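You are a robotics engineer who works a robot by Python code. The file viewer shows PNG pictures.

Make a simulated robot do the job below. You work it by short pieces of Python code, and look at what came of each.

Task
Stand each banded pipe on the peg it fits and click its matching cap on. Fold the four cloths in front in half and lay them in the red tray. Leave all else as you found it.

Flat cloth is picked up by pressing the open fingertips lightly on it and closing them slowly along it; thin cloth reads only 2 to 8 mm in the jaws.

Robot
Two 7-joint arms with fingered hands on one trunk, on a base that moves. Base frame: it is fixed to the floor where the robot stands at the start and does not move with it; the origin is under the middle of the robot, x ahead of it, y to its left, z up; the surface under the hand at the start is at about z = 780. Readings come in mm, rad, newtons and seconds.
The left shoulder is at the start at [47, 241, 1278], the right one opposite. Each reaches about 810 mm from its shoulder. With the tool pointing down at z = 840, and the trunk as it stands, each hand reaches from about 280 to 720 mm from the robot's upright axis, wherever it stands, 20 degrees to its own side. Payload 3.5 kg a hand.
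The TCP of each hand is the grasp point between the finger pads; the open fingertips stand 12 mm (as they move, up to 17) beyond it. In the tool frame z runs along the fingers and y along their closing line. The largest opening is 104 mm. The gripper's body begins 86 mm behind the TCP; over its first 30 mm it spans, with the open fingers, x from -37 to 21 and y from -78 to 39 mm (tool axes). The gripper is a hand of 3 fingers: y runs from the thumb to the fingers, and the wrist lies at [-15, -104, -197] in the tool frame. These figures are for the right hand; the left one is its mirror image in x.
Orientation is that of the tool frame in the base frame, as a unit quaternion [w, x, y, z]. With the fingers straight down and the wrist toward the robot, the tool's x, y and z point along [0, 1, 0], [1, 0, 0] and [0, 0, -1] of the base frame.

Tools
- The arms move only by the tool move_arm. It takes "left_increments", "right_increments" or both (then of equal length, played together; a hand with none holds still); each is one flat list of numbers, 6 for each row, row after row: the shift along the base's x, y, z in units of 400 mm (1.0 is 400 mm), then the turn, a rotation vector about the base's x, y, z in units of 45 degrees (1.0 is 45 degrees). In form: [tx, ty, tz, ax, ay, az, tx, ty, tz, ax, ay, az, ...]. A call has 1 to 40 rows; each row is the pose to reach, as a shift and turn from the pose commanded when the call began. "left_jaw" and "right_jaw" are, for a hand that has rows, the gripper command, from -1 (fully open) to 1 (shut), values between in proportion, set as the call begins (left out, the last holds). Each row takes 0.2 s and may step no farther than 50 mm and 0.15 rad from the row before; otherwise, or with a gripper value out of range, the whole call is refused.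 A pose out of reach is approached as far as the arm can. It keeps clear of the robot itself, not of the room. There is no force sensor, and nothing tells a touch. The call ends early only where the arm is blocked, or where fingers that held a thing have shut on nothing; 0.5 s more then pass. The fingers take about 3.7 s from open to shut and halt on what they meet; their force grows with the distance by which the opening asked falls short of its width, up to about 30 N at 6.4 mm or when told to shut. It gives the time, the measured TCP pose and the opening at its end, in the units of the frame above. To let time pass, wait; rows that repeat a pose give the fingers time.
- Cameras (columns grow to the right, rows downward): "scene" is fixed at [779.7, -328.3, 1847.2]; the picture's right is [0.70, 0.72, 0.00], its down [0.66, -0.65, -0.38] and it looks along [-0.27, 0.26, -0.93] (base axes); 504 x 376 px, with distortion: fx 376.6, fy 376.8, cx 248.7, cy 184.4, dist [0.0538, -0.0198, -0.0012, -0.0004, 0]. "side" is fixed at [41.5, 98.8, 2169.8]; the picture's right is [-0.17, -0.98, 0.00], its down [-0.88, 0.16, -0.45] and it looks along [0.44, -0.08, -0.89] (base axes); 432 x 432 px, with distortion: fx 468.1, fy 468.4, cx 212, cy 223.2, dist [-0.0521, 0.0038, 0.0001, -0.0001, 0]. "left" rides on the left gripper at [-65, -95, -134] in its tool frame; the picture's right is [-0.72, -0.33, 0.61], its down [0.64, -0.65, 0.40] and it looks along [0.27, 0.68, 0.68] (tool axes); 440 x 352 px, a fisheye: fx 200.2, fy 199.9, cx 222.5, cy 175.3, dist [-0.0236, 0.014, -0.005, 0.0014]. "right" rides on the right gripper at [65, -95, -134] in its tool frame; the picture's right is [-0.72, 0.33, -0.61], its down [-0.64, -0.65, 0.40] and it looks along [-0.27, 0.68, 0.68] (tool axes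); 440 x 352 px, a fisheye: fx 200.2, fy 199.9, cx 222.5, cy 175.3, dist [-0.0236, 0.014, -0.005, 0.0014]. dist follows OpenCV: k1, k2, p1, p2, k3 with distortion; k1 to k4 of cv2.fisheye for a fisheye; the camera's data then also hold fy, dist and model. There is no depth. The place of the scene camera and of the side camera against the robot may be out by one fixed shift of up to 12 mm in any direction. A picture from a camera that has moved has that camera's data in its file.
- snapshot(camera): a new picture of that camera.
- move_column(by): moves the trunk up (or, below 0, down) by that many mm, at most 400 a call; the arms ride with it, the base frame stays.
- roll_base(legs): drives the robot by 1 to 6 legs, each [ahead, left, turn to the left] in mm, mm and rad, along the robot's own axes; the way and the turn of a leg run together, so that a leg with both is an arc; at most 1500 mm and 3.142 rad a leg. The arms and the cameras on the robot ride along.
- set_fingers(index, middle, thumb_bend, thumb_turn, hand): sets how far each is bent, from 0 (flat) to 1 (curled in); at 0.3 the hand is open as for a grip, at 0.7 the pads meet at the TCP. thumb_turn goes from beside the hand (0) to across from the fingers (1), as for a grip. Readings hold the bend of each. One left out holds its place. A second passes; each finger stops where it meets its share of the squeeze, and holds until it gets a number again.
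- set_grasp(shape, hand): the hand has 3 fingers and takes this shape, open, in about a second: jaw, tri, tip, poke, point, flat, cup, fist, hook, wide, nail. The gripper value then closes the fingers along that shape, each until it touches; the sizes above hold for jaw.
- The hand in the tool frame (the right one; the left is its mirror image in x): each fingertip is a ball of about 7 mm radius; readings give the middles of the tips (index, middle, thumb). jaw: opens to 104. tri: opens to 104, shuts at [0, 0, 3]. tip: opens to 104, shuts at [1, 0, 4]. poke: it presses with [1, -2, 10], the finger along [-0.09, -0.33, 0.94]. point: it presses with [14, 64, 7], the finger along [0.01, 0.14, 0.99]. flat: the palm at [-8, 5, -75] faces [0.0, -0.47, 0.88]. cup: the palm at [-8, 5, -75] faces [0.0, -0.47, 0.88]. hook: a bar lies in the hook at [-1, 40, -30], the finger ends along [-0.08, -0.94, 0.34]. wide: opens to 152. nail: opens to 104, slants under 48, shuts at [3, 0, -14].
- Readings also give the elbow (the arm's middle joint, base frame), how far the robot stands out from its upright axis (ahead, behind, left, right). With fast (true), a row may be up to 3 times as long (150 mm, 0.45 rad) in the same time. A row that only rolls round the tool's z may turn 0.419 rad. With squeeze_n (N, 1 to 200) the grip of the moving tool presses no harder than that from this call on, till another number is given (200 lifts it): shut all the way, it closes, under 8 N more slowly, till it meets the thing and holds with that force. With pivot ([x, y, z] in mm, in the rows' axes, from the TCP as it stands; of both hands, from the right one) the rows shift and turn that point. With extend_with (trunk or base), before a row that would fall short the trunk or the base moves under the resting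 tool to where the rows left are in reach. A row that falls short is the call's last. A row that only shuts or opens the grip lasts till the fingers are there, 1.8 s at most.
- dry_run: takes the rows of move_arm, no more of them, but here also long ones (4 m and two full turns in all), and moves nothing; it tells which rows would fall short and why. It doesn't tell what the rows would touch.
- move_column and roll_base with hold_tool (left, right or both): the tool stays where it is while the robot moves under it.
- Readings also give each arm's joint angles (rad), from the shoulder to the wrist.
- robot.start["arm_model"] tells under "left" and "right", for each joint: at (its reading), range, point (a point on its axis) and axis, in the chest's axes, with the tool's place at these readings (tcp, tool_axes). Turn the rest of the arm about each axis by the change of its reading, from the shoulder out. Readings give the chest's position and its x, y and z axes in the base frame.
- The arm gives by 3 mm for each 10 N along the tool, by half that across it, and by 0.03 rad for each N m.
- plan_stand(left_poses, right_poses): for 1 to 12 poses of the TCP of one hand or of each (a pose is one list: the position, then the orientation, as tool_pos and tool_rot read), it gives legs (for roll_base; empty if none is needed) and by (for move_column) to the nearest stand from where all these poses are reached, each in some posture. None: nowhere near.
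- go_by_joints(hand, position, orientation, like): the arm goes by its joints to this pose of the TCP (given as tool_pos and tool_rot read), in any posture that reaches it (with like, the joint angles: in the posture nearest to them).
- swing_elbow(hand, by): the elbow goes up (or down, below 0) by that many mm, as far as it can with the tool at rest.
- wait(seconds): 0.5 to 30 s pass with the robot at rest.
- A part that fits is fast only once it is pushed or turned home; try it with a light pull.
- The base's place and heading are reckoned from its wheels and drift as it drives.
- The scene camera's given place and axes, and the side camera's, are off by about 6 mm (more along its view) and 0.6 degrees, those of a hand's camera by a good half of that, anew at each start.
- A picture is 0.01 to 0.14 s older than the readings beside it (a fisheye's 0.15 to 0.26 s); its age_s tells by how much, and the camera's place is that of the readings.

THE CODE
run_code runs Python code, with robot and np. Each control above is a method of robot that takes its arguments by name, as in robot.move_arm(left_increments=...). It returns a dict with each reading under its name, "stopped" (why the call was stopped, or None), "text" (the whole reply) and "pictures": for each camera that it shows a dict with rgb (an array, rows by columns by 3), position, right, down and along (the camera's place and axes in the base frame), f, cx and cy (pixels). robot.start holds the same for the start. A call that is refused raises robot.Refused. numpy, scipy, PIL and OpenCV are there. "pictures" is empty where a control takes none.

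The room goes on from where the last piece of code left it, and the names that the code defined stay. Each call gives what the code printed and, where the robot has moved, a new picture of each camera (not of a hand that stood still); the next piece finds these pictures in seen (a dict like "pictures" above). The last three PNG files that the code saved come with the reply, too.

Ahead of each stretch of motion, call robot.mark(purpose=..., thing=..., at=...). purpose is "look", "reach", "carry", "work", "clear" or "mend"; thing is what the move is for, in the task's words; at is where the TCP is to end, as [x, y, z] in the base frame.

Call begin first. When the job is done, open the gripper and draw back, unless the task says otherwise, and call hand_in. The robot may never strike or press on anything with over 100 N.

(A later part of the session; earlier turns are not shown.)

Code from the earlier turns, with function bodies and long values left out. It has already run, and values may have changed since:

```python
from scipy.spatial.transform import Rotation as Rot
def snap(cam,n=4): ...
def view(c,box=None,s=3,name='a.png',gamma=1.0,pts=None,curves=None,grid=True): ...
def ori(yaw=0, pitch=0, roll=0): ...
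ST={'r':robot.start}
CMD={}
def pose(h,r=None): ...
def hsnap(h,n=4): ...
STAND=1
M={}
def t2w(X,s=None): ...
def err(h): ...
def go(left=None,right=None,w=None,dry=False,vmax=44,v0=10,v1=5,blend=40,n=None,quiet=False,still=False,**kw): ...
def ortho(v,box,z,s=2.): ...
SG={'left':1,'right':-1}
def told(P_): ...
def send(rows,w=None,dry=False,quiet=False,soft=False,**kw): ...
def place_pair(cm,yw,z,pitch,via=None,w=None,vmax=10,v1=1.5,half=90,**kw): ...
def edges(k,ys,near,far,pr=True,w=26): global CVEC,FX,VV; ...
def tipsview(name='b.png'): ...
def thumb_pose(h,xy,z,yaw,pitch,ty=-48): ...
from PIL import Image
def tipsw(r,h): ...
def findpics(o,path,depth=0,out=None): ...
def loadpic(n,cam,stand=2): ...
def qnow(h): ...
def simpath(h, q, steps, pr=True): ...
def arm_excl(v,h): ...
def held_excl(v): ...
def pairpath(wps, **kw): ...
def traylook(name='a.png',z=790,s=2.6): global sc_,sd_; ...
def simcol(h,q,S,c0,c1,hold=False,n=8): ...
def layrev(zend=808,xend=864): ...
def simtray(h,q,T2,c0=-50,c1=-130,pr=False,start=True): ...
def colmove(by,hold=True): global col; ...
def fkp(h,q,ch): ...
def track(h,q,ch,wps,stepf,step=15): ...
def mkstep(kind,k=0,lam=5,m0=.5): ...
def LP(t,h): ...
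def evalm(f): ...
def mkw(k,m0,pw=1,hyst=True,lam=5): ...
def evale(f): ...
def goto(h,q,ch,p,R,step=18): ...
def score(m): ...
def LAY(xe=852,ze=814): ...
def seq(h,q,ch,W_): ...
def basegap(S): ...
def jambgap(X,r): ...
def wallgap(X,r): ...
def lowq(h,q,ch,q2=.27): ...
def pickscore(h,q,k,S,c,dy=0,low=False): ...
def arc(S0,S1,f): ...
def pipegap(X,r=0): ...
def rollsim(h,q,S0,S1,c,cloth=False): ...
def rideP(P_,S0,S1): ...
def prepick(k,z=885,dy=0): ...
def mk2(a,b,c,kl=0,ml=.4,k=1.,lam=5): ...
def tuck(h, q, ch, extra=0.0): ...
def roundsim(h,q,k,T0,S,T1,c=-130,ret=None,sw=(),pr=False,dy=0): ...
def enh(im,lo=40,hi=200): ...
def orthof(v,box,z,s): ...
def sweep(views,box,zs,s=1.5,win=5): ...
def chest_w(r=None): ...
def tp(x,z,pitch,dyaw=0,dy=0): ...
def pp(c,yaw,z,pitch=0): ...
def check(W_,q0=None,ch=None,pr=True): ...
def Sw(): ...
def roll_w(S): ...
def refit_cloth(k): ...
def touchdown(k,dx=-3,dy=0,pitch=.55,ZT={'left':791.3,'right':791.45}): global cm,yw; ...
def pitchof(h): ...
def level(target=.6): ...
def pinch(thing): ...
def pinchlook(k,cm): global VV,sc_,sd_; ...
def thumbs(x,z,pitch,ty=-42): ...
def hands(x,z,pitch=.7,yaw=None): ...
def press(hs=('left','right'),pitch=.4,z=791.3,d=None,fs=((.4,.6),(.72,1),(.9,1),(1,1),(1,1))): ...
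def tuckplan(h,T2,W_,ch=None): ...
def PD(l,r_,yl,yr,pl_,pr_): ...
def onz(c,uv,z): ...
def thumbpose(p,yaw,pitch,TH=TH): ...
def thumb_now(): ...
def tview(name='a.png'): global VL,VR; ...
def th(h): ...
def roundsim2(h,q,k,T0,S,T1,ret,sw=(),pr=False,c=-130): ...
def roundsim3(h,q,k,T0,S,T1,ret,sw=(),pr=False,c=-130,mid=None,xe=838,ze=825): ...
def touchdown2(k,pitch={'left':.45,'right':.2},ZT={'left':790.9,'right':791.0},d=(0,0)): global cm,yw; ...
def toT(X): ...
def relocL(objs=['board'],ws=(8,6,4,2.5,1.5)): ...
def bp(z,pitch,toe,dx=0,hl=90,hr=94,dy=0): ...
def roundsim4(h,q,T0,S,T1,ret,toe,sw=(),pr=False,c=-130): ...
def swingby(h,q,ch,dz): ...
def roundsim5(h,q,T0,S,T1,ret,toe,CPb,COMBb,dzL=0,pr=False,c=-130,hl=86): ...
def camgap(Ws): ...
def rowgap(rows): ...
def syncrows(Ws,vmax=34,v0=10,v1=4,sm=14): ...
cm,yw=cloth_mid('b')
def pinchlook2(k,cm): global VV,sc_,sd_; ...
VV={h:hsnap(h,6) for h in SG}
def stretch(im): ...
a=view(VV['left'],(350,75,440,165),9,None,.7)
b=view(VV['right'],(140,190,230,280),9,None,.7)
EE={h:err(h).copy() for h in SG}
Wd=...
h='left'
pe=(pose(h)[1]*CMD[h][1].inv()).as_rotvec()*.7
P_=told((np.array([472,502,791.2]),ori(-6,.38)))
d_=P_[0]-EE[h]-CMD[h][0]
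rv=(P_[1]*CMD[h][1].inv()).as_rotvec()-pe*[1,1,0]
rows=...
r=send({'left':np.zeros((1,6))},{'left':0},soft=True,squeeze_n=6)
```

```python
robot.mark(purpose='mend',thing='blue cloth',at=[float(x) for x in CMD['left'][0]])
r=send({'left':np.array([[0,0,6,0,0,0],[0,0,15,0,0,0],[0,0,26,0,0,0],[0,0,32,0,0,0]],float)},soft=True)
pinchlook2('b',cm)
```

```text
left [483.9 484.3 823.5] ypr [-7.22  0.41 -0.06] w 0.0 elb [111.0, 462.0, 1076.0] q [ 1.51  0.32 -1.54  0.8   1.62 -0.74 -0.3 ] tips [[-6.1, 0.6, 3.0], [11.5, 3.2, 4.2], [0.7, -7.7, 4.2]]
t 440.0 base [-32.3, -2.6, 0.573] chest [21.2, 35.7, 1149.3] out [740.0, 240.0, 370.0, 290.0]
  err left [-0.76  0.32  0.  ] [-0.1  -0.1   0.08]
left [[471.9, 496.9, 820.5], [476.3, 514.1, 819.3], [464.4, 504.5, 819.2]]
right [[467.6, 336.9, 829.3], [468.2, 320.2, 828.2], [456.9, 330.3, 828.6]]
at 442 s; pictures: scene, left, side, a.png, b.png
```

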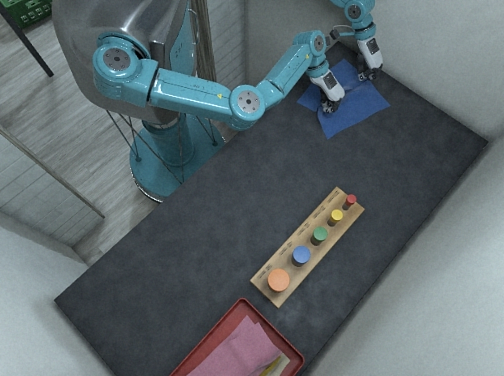

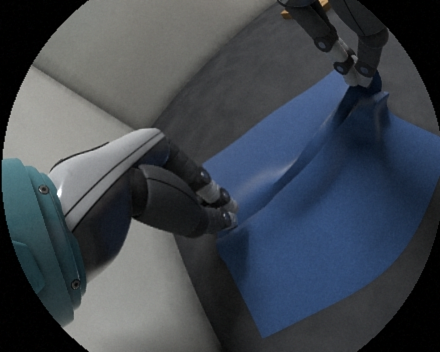

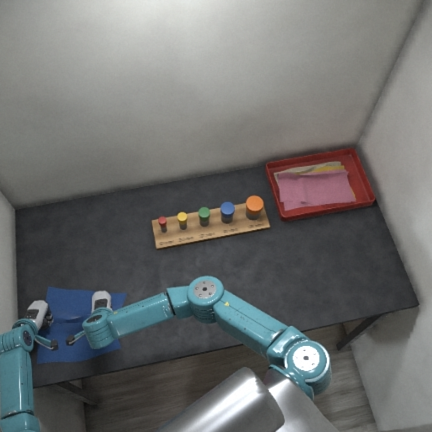

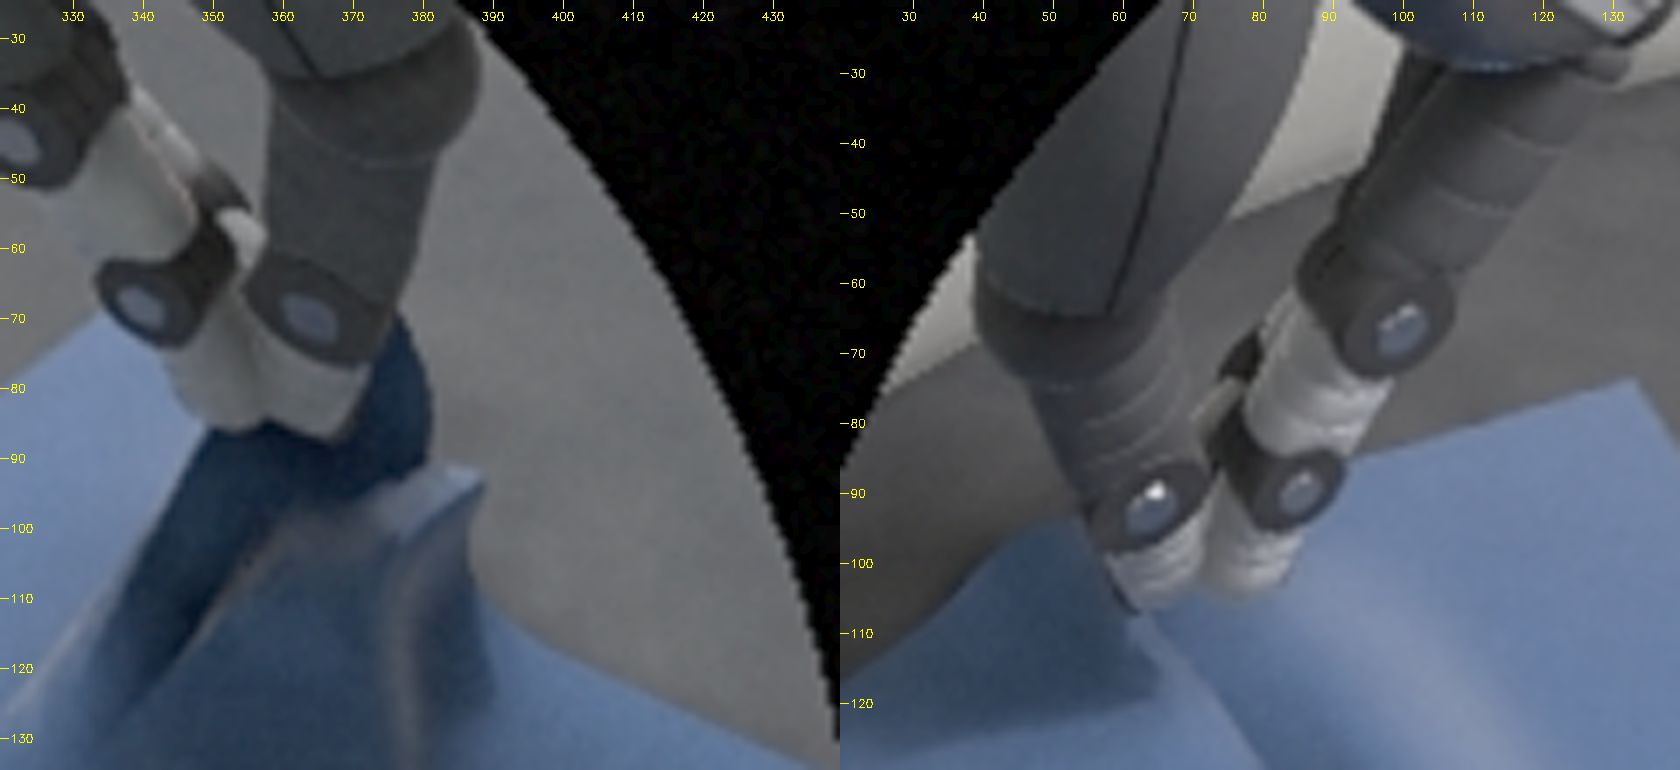

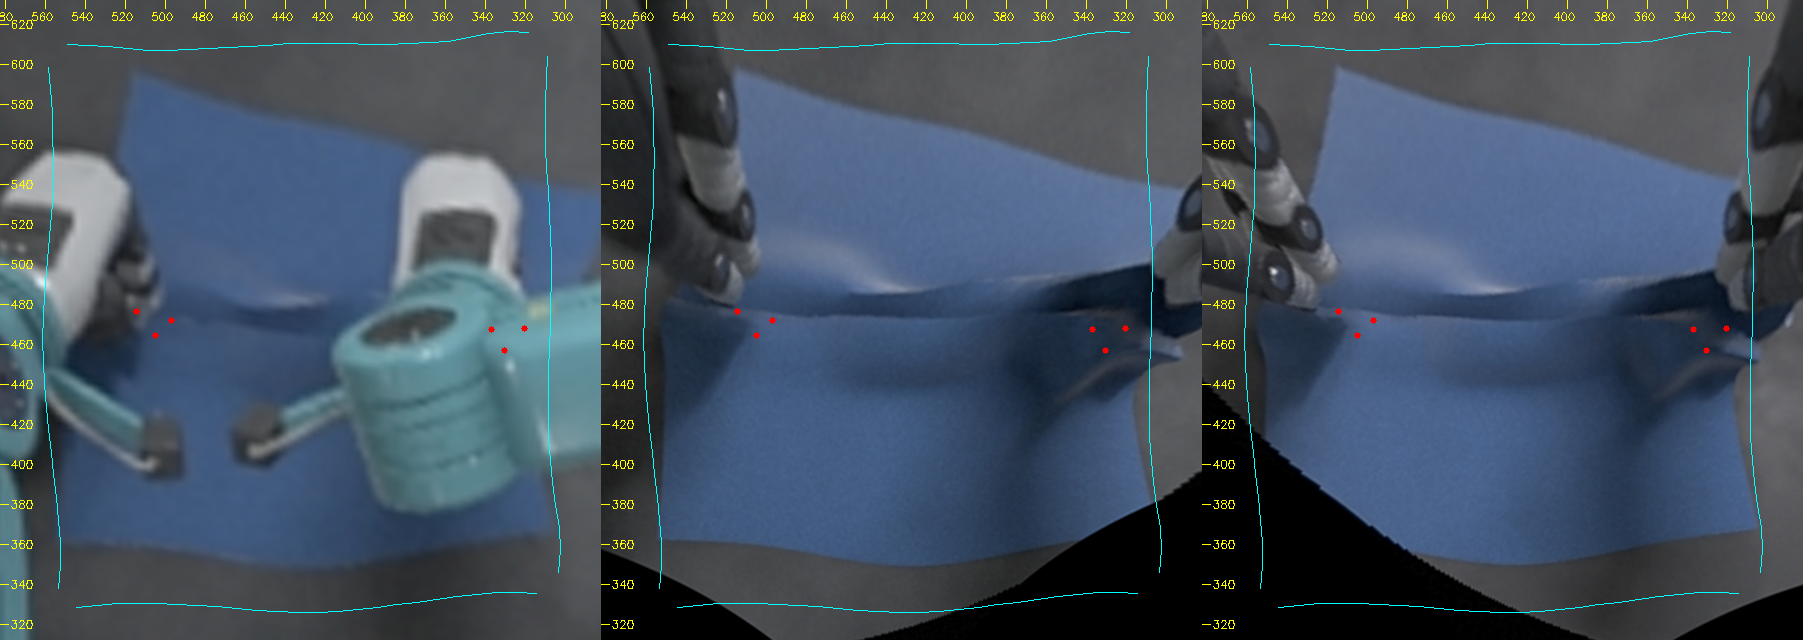

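```python
h='left';print(goto(h,qnow(h),chest_w(),np.array([485,501,792.]),ori(-4,.4))[1:])
P_=told((np.array([485,501,812.]),ori(-4,.4)))
r=go(left=[P_],w={'left':68},vmax=4,v0=3,v1=3,still=True,soft=True)
r=send({'left':np.zeros((1,6))},{'left':68},soft=True,quiet=True)
EE[h]=err(h).copy();pe=(pose(h)[1]*CMD[h][1].inv()).as_rotvec()*.7
P_=told((np.array([485,501,791.3]),ori(-4,.38)));d_=P_[0]-EE[h]-CMD[h][0];rv=(P_[1]*CMD[h][1].inv()).as_rotvec()-pe*[1,1,0]
rows=np.array([np.r_[d_[:2]*g,d_[2]*f,rv*g] for f,g in ((.3,.45),(.58,.85),(.78,1),(.9,1),(.96,1),(1,1),(1,1))])
r=send({'left':rows},soft=True);print('give',err(h)-EE[h],pitchof(h))
pinchlook2('b',cm)
```

```text
(np.float64(22.245083175302284), {'wall': np.float64(27.245083175302284), 'body': np.float64(179.27531827556703), 'joint': np.float64(0.5537939600901187), 'q2': np.float64(0.20183362412014094), 'q4': np.float64(0.5887039600901187), 'ez': np.float64(214.58034003444368)})
left [497.  482.1 812.5] ypr [-5.43  0.41 -0.06] w 68.2 elb [128.0, 442.0, 1070.0] q [ 1.49  0.24 -1.52  0.66  1.64 -0.74 -0.34] tips [[-6.4, 42.0, 4.4], [11.3, 41.4, 4.3], [-0.3, -41.8, 2.9]]
t 443.0 base [-32.3, -2.6, 0.573] chest [21.3, 35.6, 1149.3] out [770.0, 240.0, 350.0, 290.0]
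  err left [0.1  0.12 0.5 ] [-0.06 -0.   -0.13]
left [496.5 482.1 791.8] ypr [-5.27  0.49 -0.14] w 68.6 elb [132.0, 432.0, 1058.0] q [ 1.45  0.2  -1.5   0.59  1.65 -0.71 -0.41] tips [[-6.4, 42.0, 4.4], [11.0, 40.7, 3.1], [-0.3, -41.8, 2.9]]
t 445.2 base [-32.3, -2.6, 0.573] chest [21.1, 35.6, 1149.3] out [770.0, 240.0, 340.0, 290.0]
  err left [-0.51  0.35  1.  ] [-0.19 -0.1   0.03]
give [-0.4   0.12  0.5 ] 0.49300257395497965
left [[526.1, 491.8, 787.8], [526.0, 509.3, 789.0], [442.9, 503.7, 788.5]]
right [[467.5, 336.9, 829.3], [468.1, 320.2, 828.2], [456.8, 330.3, 828.6]]
at 445 s; pictures: scene, left, side, a.png, b.png
```

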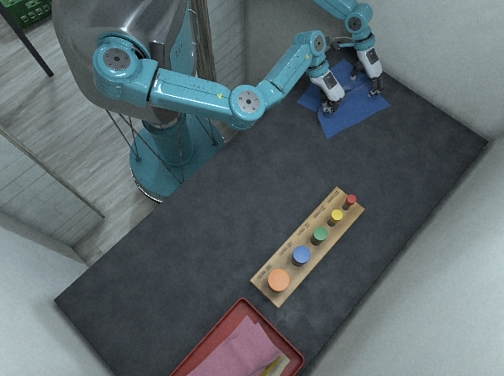

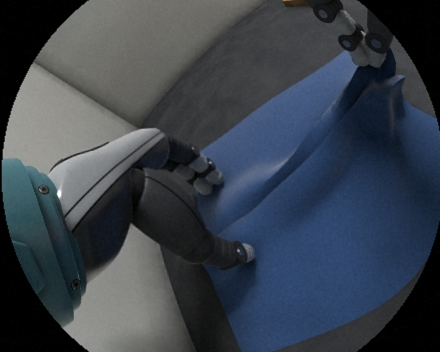

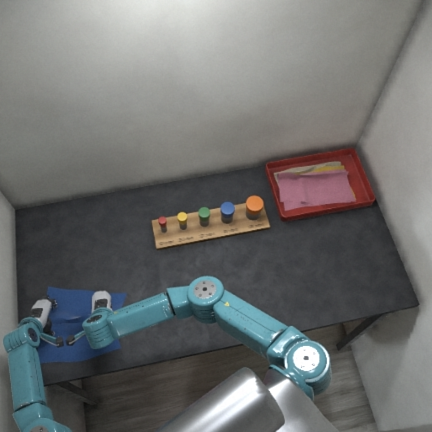

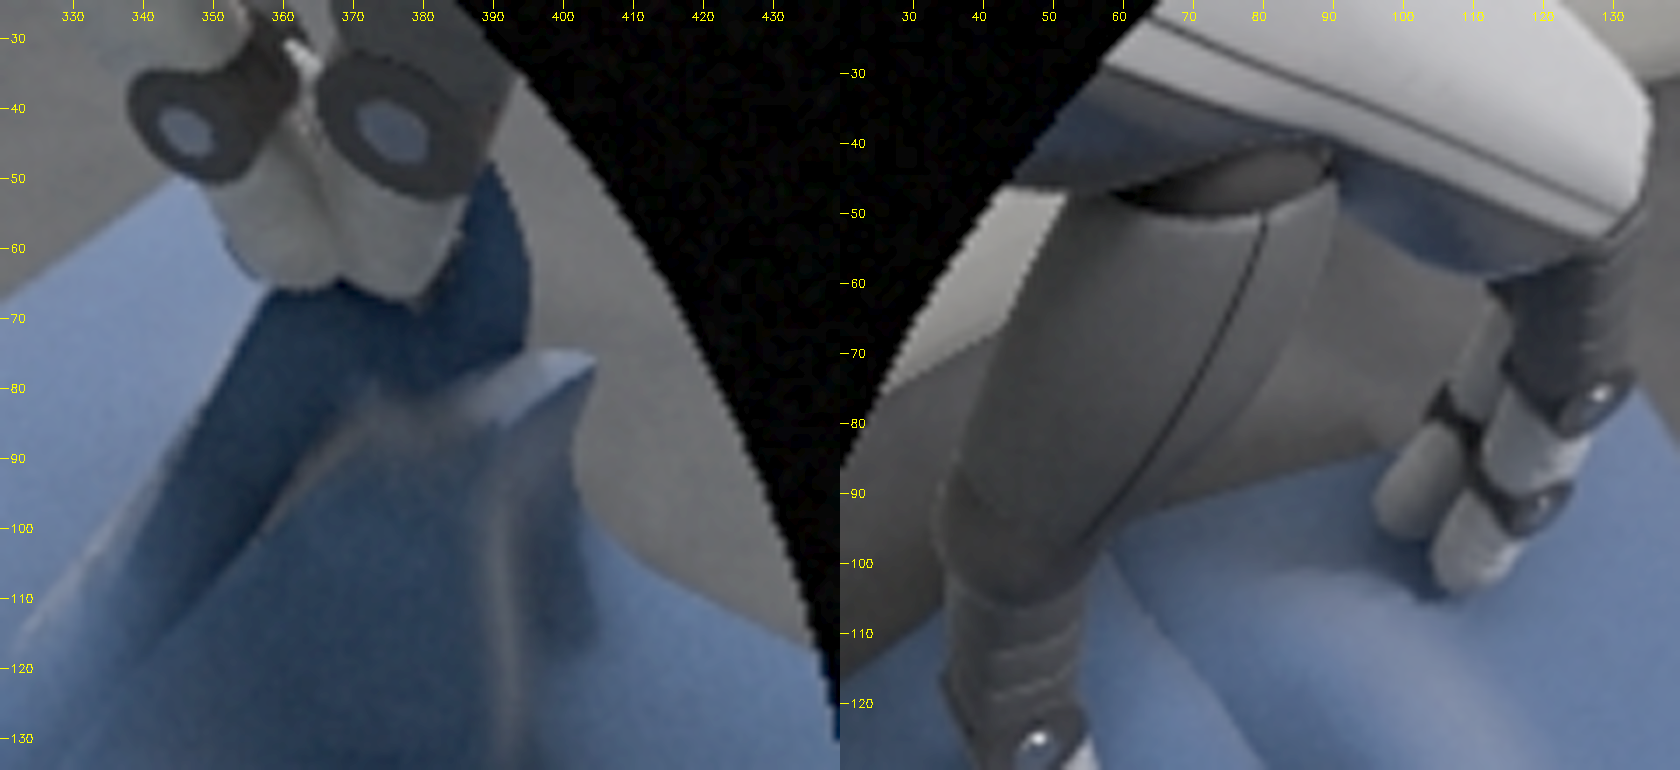

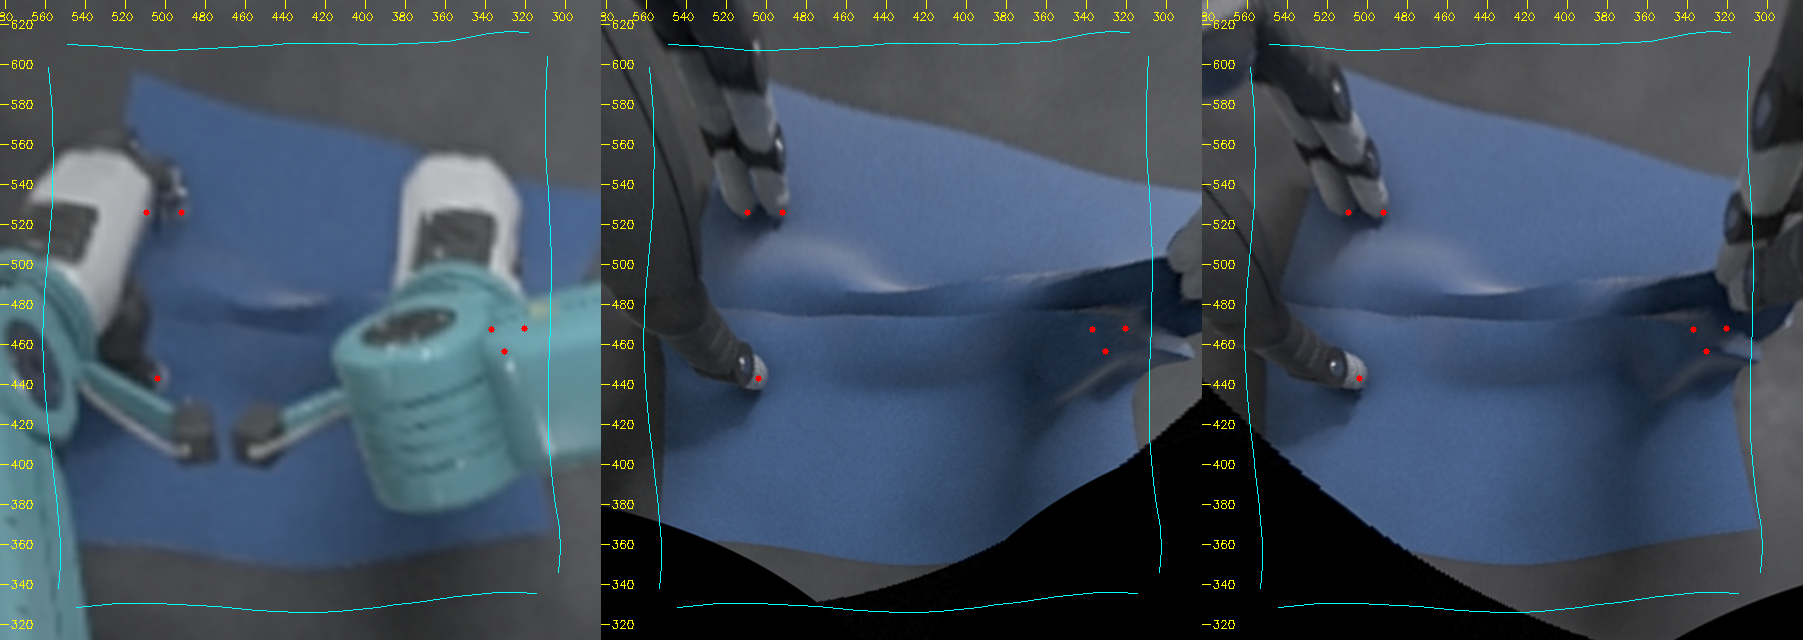

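```python
robot.mark(purpose='work',thing='blue cloth',at=[float(x) for x in CMD['left'][0]])
r=send({'left':np.zeros((1,6))},{'left':0},soft=True,squeeze_n=6)
pinchlook2('b',cm)
a=view(VV['left'],(180,170,300,280),7,None,.7);b=view(VV['right'],(20,70,140,180),7,None,.7)
Image.fromarray(np.hstack([stretch(a),stretch(b)]).astype(np.uint8)).save('a.png')
```

```text
left [497.7 481.8 793.6] ypr [-5.27  0.57 -0.05] w 0.0 elb [133.0, 431.0, 1059.0] q [ 1.45  0.2  -1.49  0.58  1.65 -0.72 -0.41] tips [[-6.8, 2.2, 3.3], [11.1, 4.5, 3.6], [0.0, -13.6, 3.6]]
t 448.9 base [-32.3, -2.6, 0.573] chest [21.1, 35.4, 1149.4] out [750.0, 240.0, 340.0, 290.0]
  err left [0.69 0.05 2.8 ] [-0.12 -0.19  0.03]
left [[487.6, 493.9, 790.3], [491.1, 511.6, 790.0], [472.3, 501.8, 789.9]]
right [[467.5, 336.7, 829.4], [468.1, 320.0, 828.3], [456.8, 330.1, 828.7]]
at 451 s; pictures: scene, left, side, b.png, a.png
```

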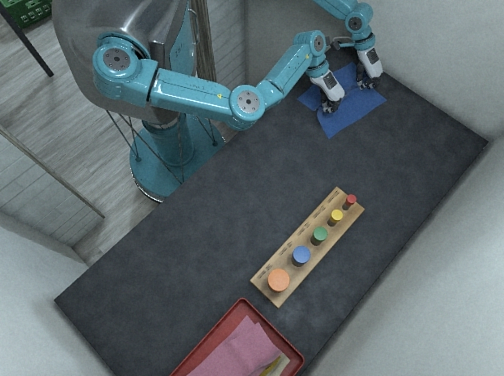

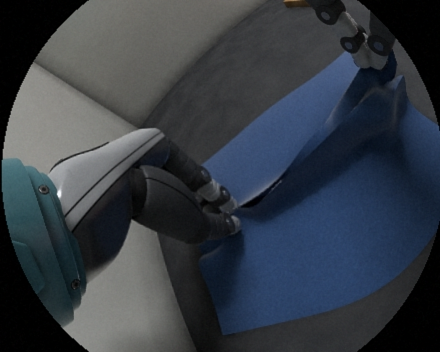

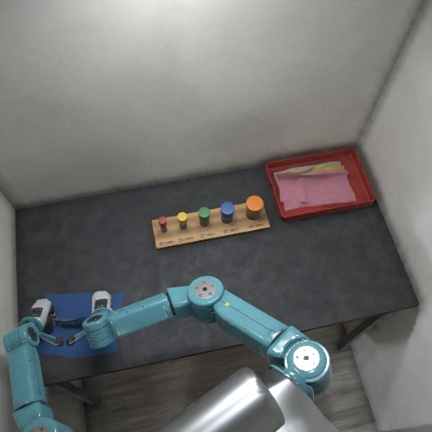

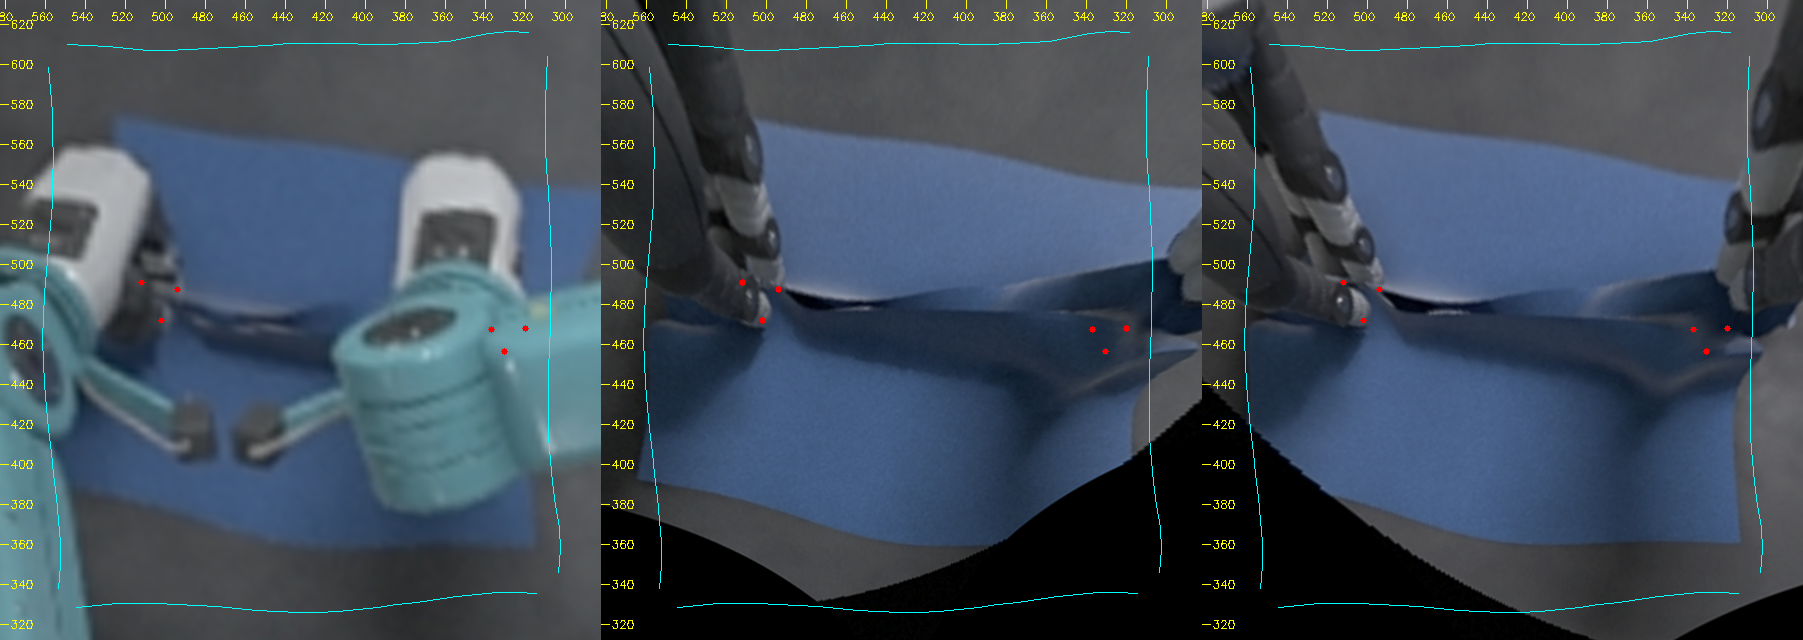

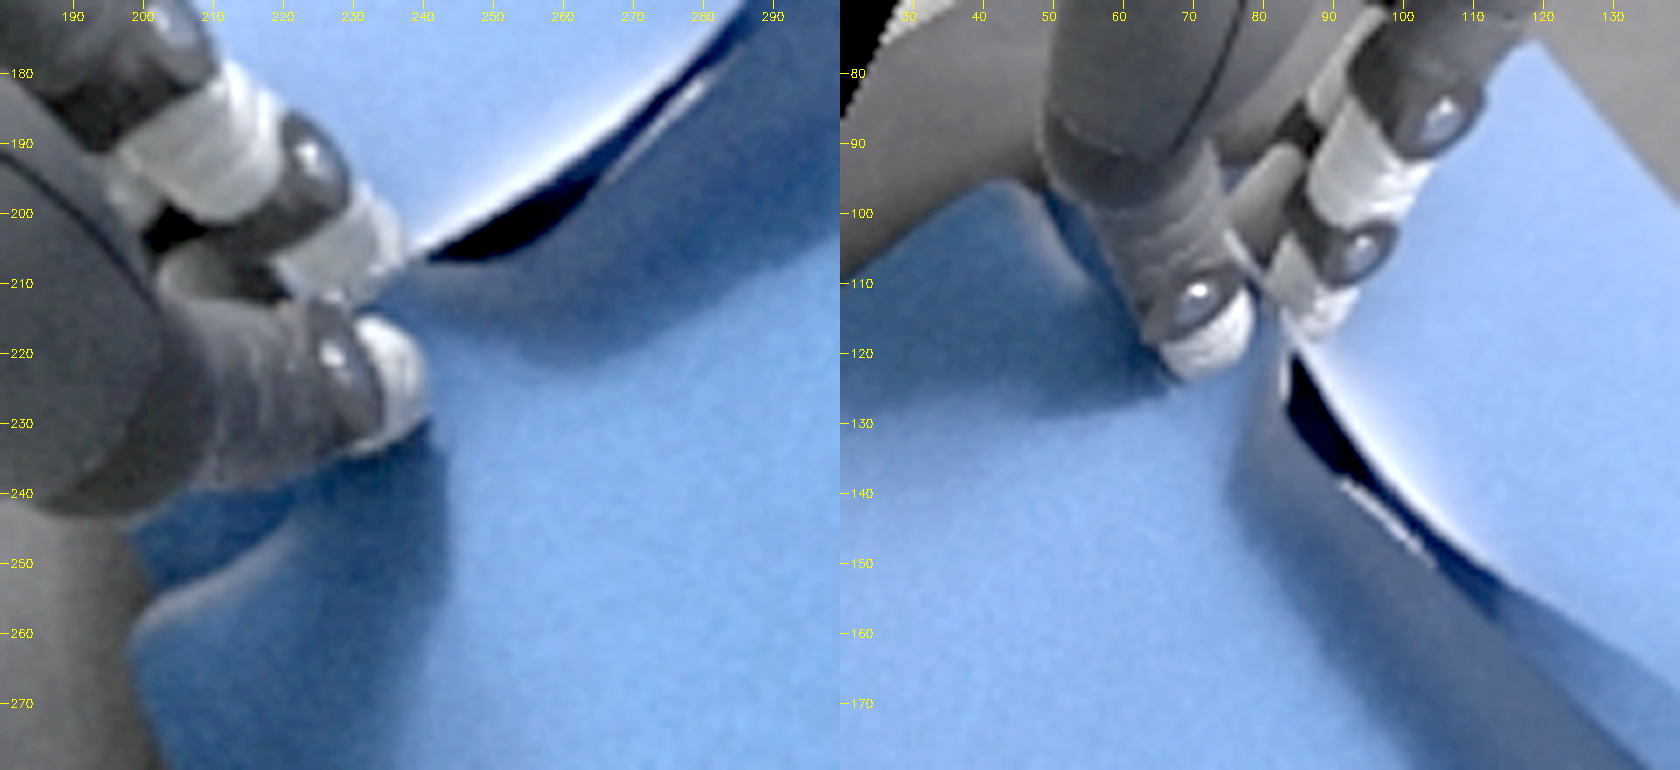

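```python
rows={'left':np.array([[0,0,5,0,0,0],[0,0,12,0,0,0],[-1,0,22,0,0,0],[-2,0,34,0,0,0],[-3,0,46,0,0,0],[-4,0,56,0,0,0],[-4,0,62,0,0,0]],float),
      'right':np.array([[0,0,0,0,0,0],[0,-1,1,0,0,0],[0,-2,3,0,0,0],[0,-4,7,0,0,0],[0,-6,12,0,0,0],[0,-8,18,0,0,0],[0,-9,21,0,0,0]],float)}
print(rowgap(rows))
r=send(rows,soft=True)
pinchlook2('b',cm)
```

```text
[59, 56, 53, 52, 52, 53, 54]
left [492.4 482.2 853.3] ypr [-5.27  0.41 -0.06] w 0.0 elb [116.0, 462.0, 1095.0] q [ 1.58  0.32 -1.57  0.82  1.62 -0.78 -0.22] tips [[-6.8, 2.2, 3.3], [11.1, 4.5, 3.6], [-0.1, -10.9, 2.2]]
right [475.2 303.9 853.4] ypr [-2.27  0.57  0.09] w 0.0 elb [400.0, 15.0, 1052.0] q [ 1.42  0.04 -1.42  1.27  0.57 -1.74  1.75] tips [[6.1, -2.3, 2.7], [-10.7, 0.5, 4.1], [0.6, -9.4, 3.1]]
t 452.6 base [-32.3, -2.6, 0.573] chest [21.3, 35.7, 1149.1] out [750.0, 240.0, 370.0, 300.0]
  err left [-0.61  0.45  0.5 ] [-0.11 -0.02  0.03]
  err right [-0.86  0.5   0.4 ] [ 0.09 -0.12  0.03]
left [[482.2, 494.2, 850.0], [485.8, 511.9, 849.7], [469.6, 501.8, 851.0]]
right [[465.2, 328.6, 850.7], [467.7, 311.8, 849.3], [458.0, 323.2, 850.2]]
at 459 s; pictures: scene, right, left, side, a.png, b.png
```

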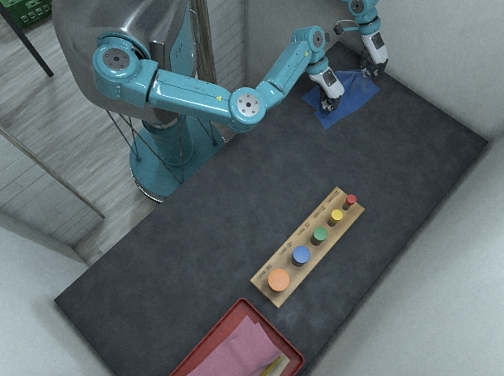

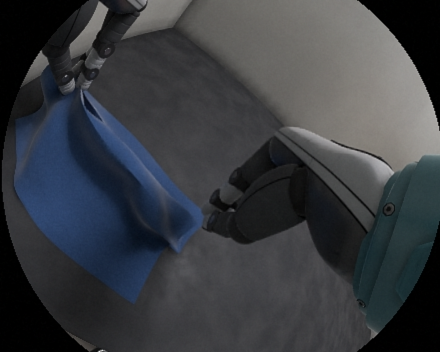

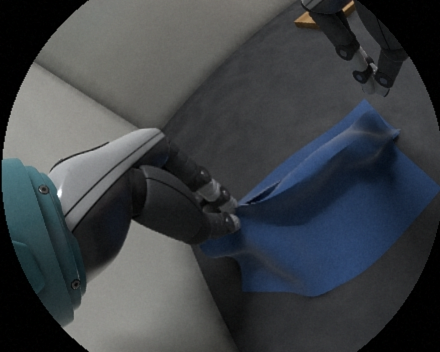

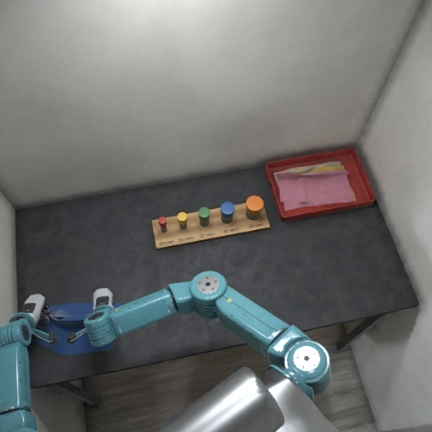

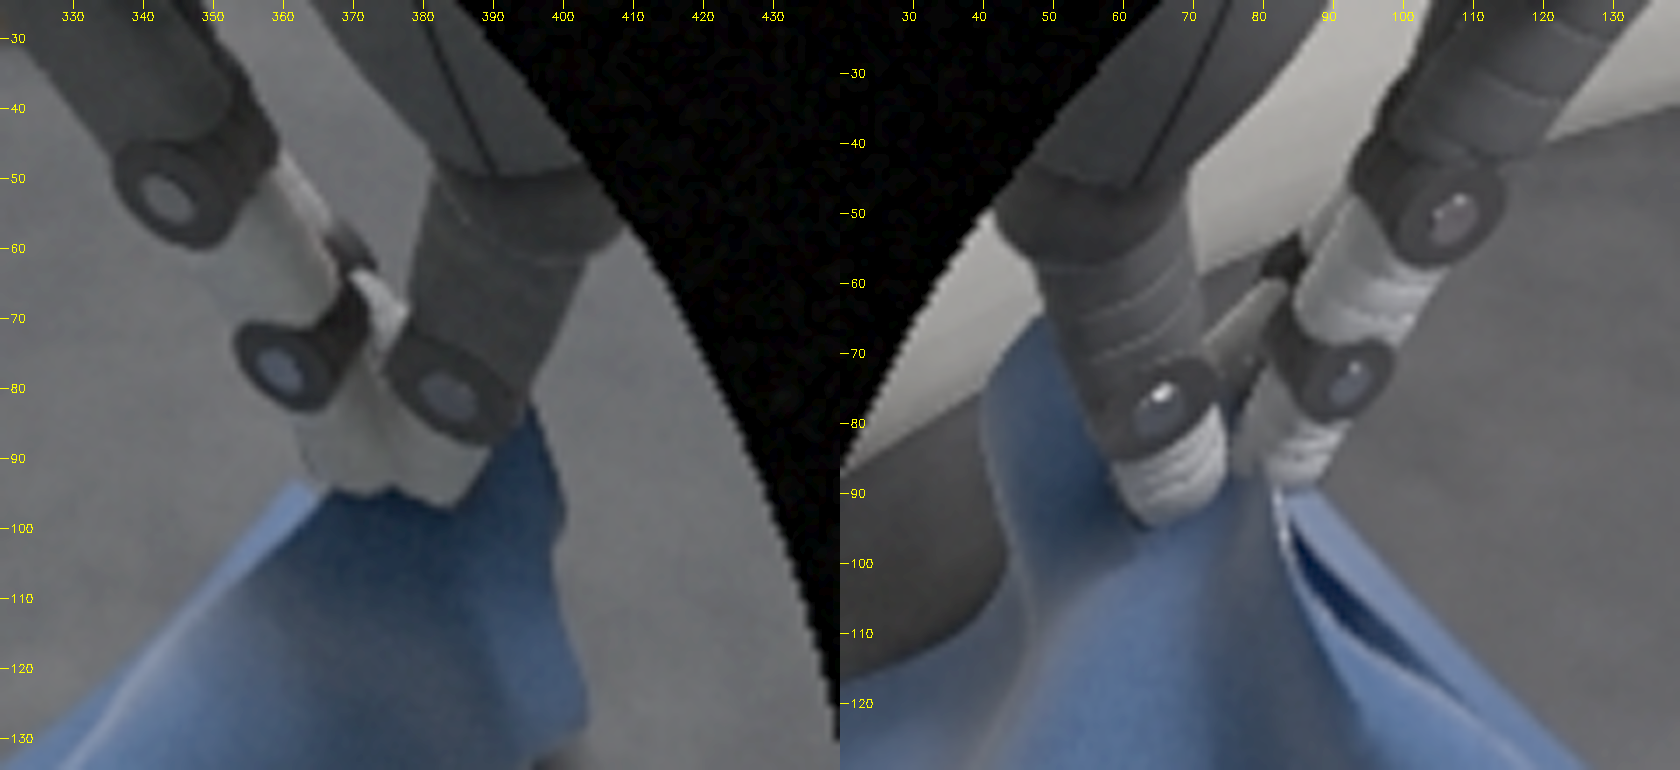

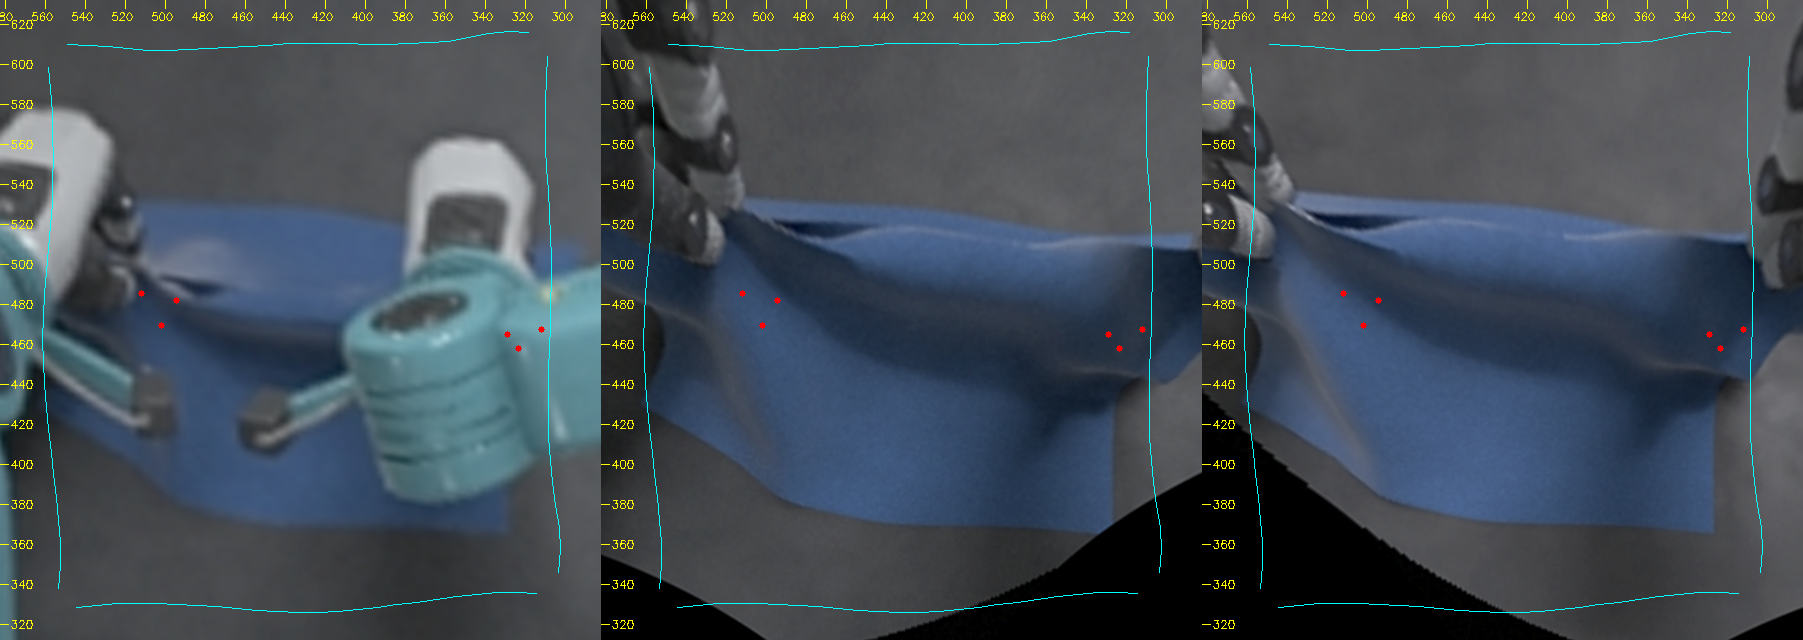

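```python
names=[n for n,v in globals().items() if callable(v) and getattr(v,'__module__',None) in ('__main__',None,'builtins') and not n.startswith('_')]
VV={h:hsnap(h,3) for h in SG}
for h in SG: VV[h].update(cam=h,stand=STAND)
sc_=snap('scene',3);sc_.update(cam='scene',stand=0);sd_=snap('side',3);sd_.update(cam='side',stand=0)
Image.fromarray(np.hstack([view(VV['left'],None,2,None,.65),view(VV['right'],None,2,None,.65)])).save('a.png')
box=(280,640,230,600)
Image.fromarray(np.hstack([ortho(v,box,781.5,1.8) for v in (sd_,VV['left'],VV['right'])])).save('b.png')
Image.fromarray(np.hstack([view(sc_,None,2,None,.8)[:752],view(sd_,(0,0,432,376),2,None,.8)])).save('c.png')
for h in SG: print(h,t2w(tipsw(ST['r'],h)[3]).round(1).tolist(), tipsw(ST['r'],h)[2].round(1).tolist())
```

```text
left [[482.2, 494.2, 850.0], [485.8, 511.9, 849.7], [469.6, 501.8, 851.0]] [[-6.8, 2.2, 3.3], [11.1, 4.5, 3.6], [-0.1, -10.9, 2.2]]
right [[465.2, 328.6, 850.7], [467.7, 311.8, 849.3], [458.0, 323.2, 850.2]] [[6.1, -2.3, 2.7], [-10.7, 0.5, 4.1], [0.6, -9.4, 3.1]]
at 459 s; pictures: a.png, b.png, c.png
```

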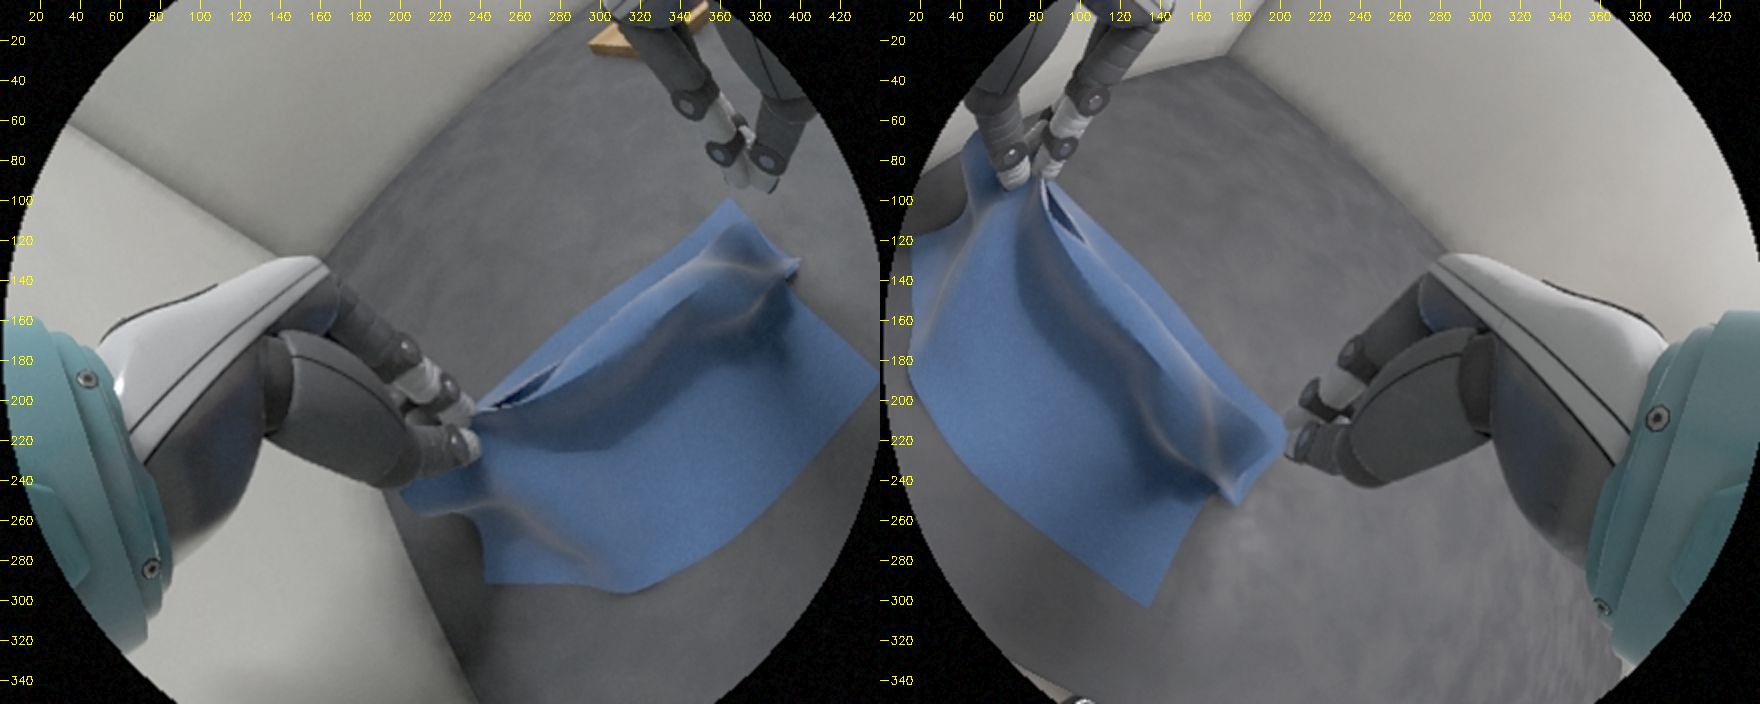

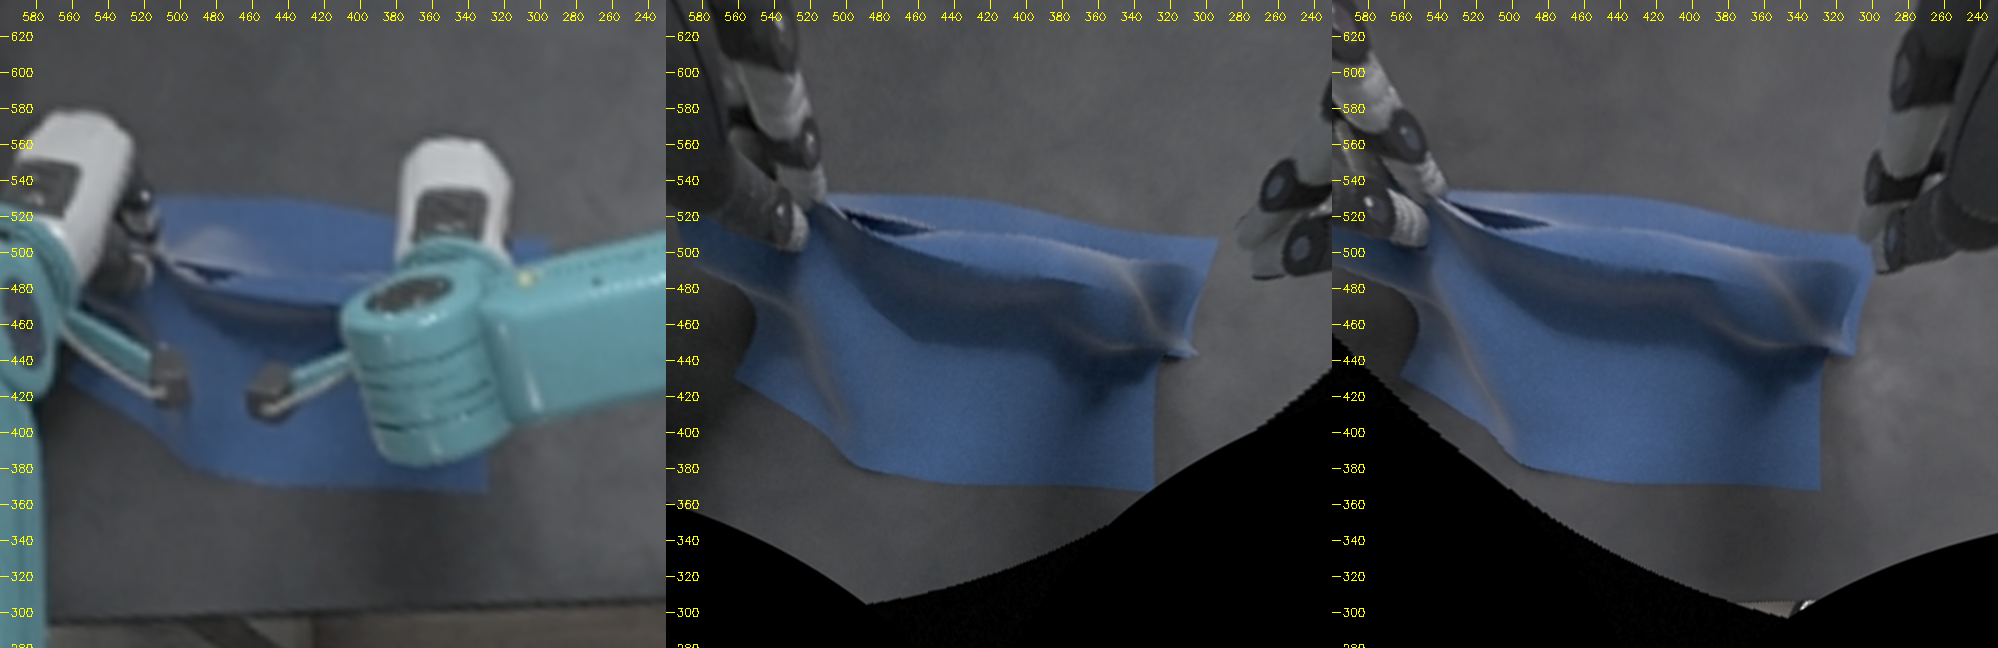

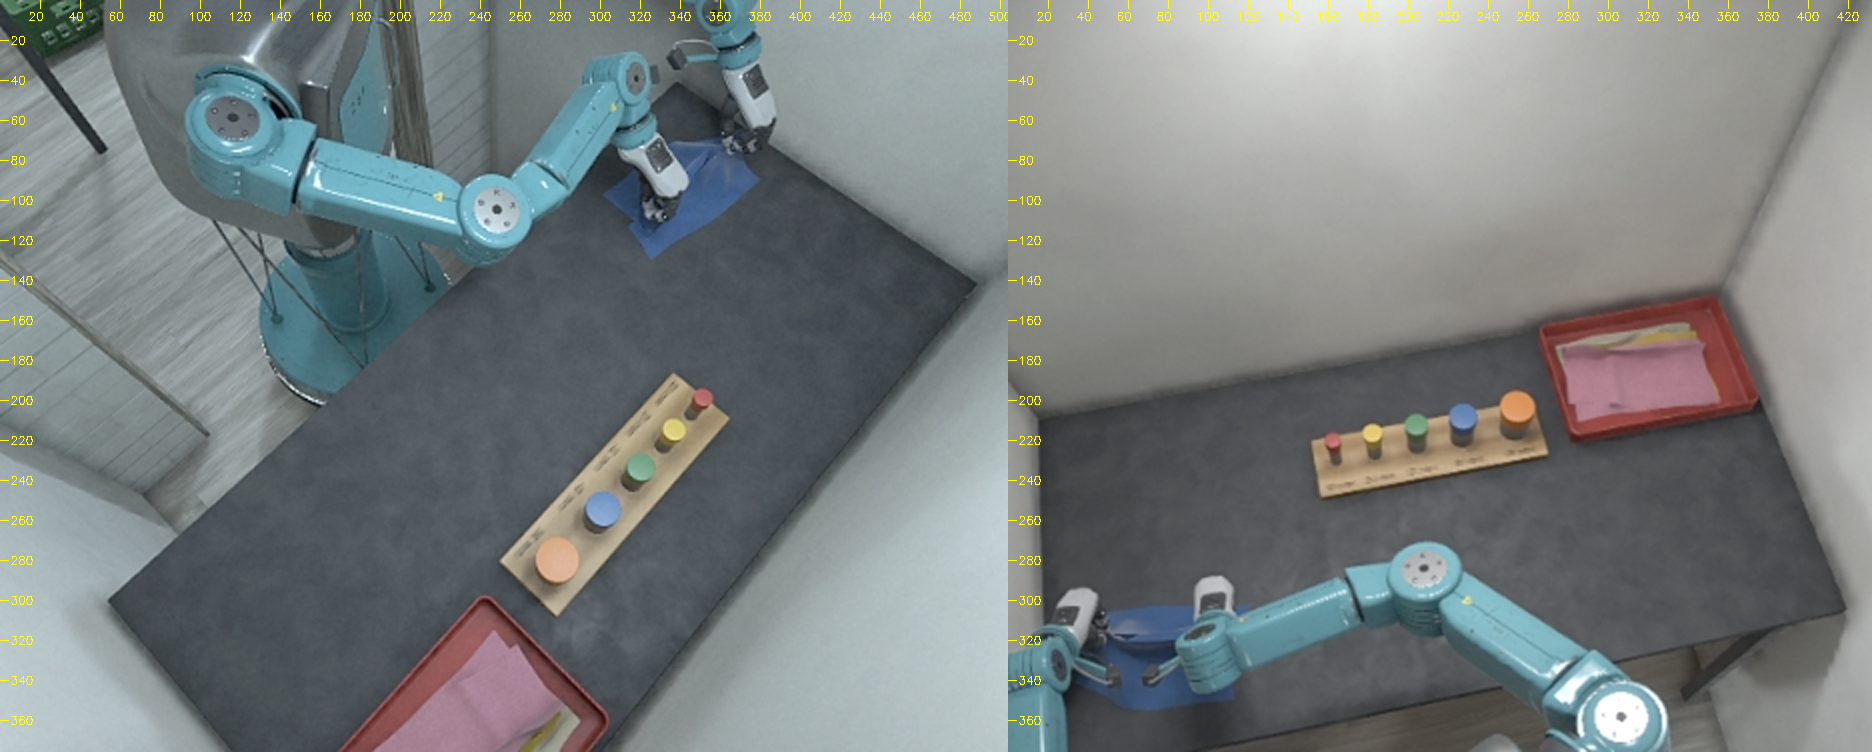

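```python
Image.fromarray(np.hstack([view(VV['left'],(320,80,440,210),6,None,.65),view(VV['right'],(100,180,220,310),6,None,.65)])).save('a.png')
Image.fromarray(view(sc_,(290,55,400,140),10,None,.65)).save('b.png')
```

```text
at 459 s; pictures: a.png, b.png
```

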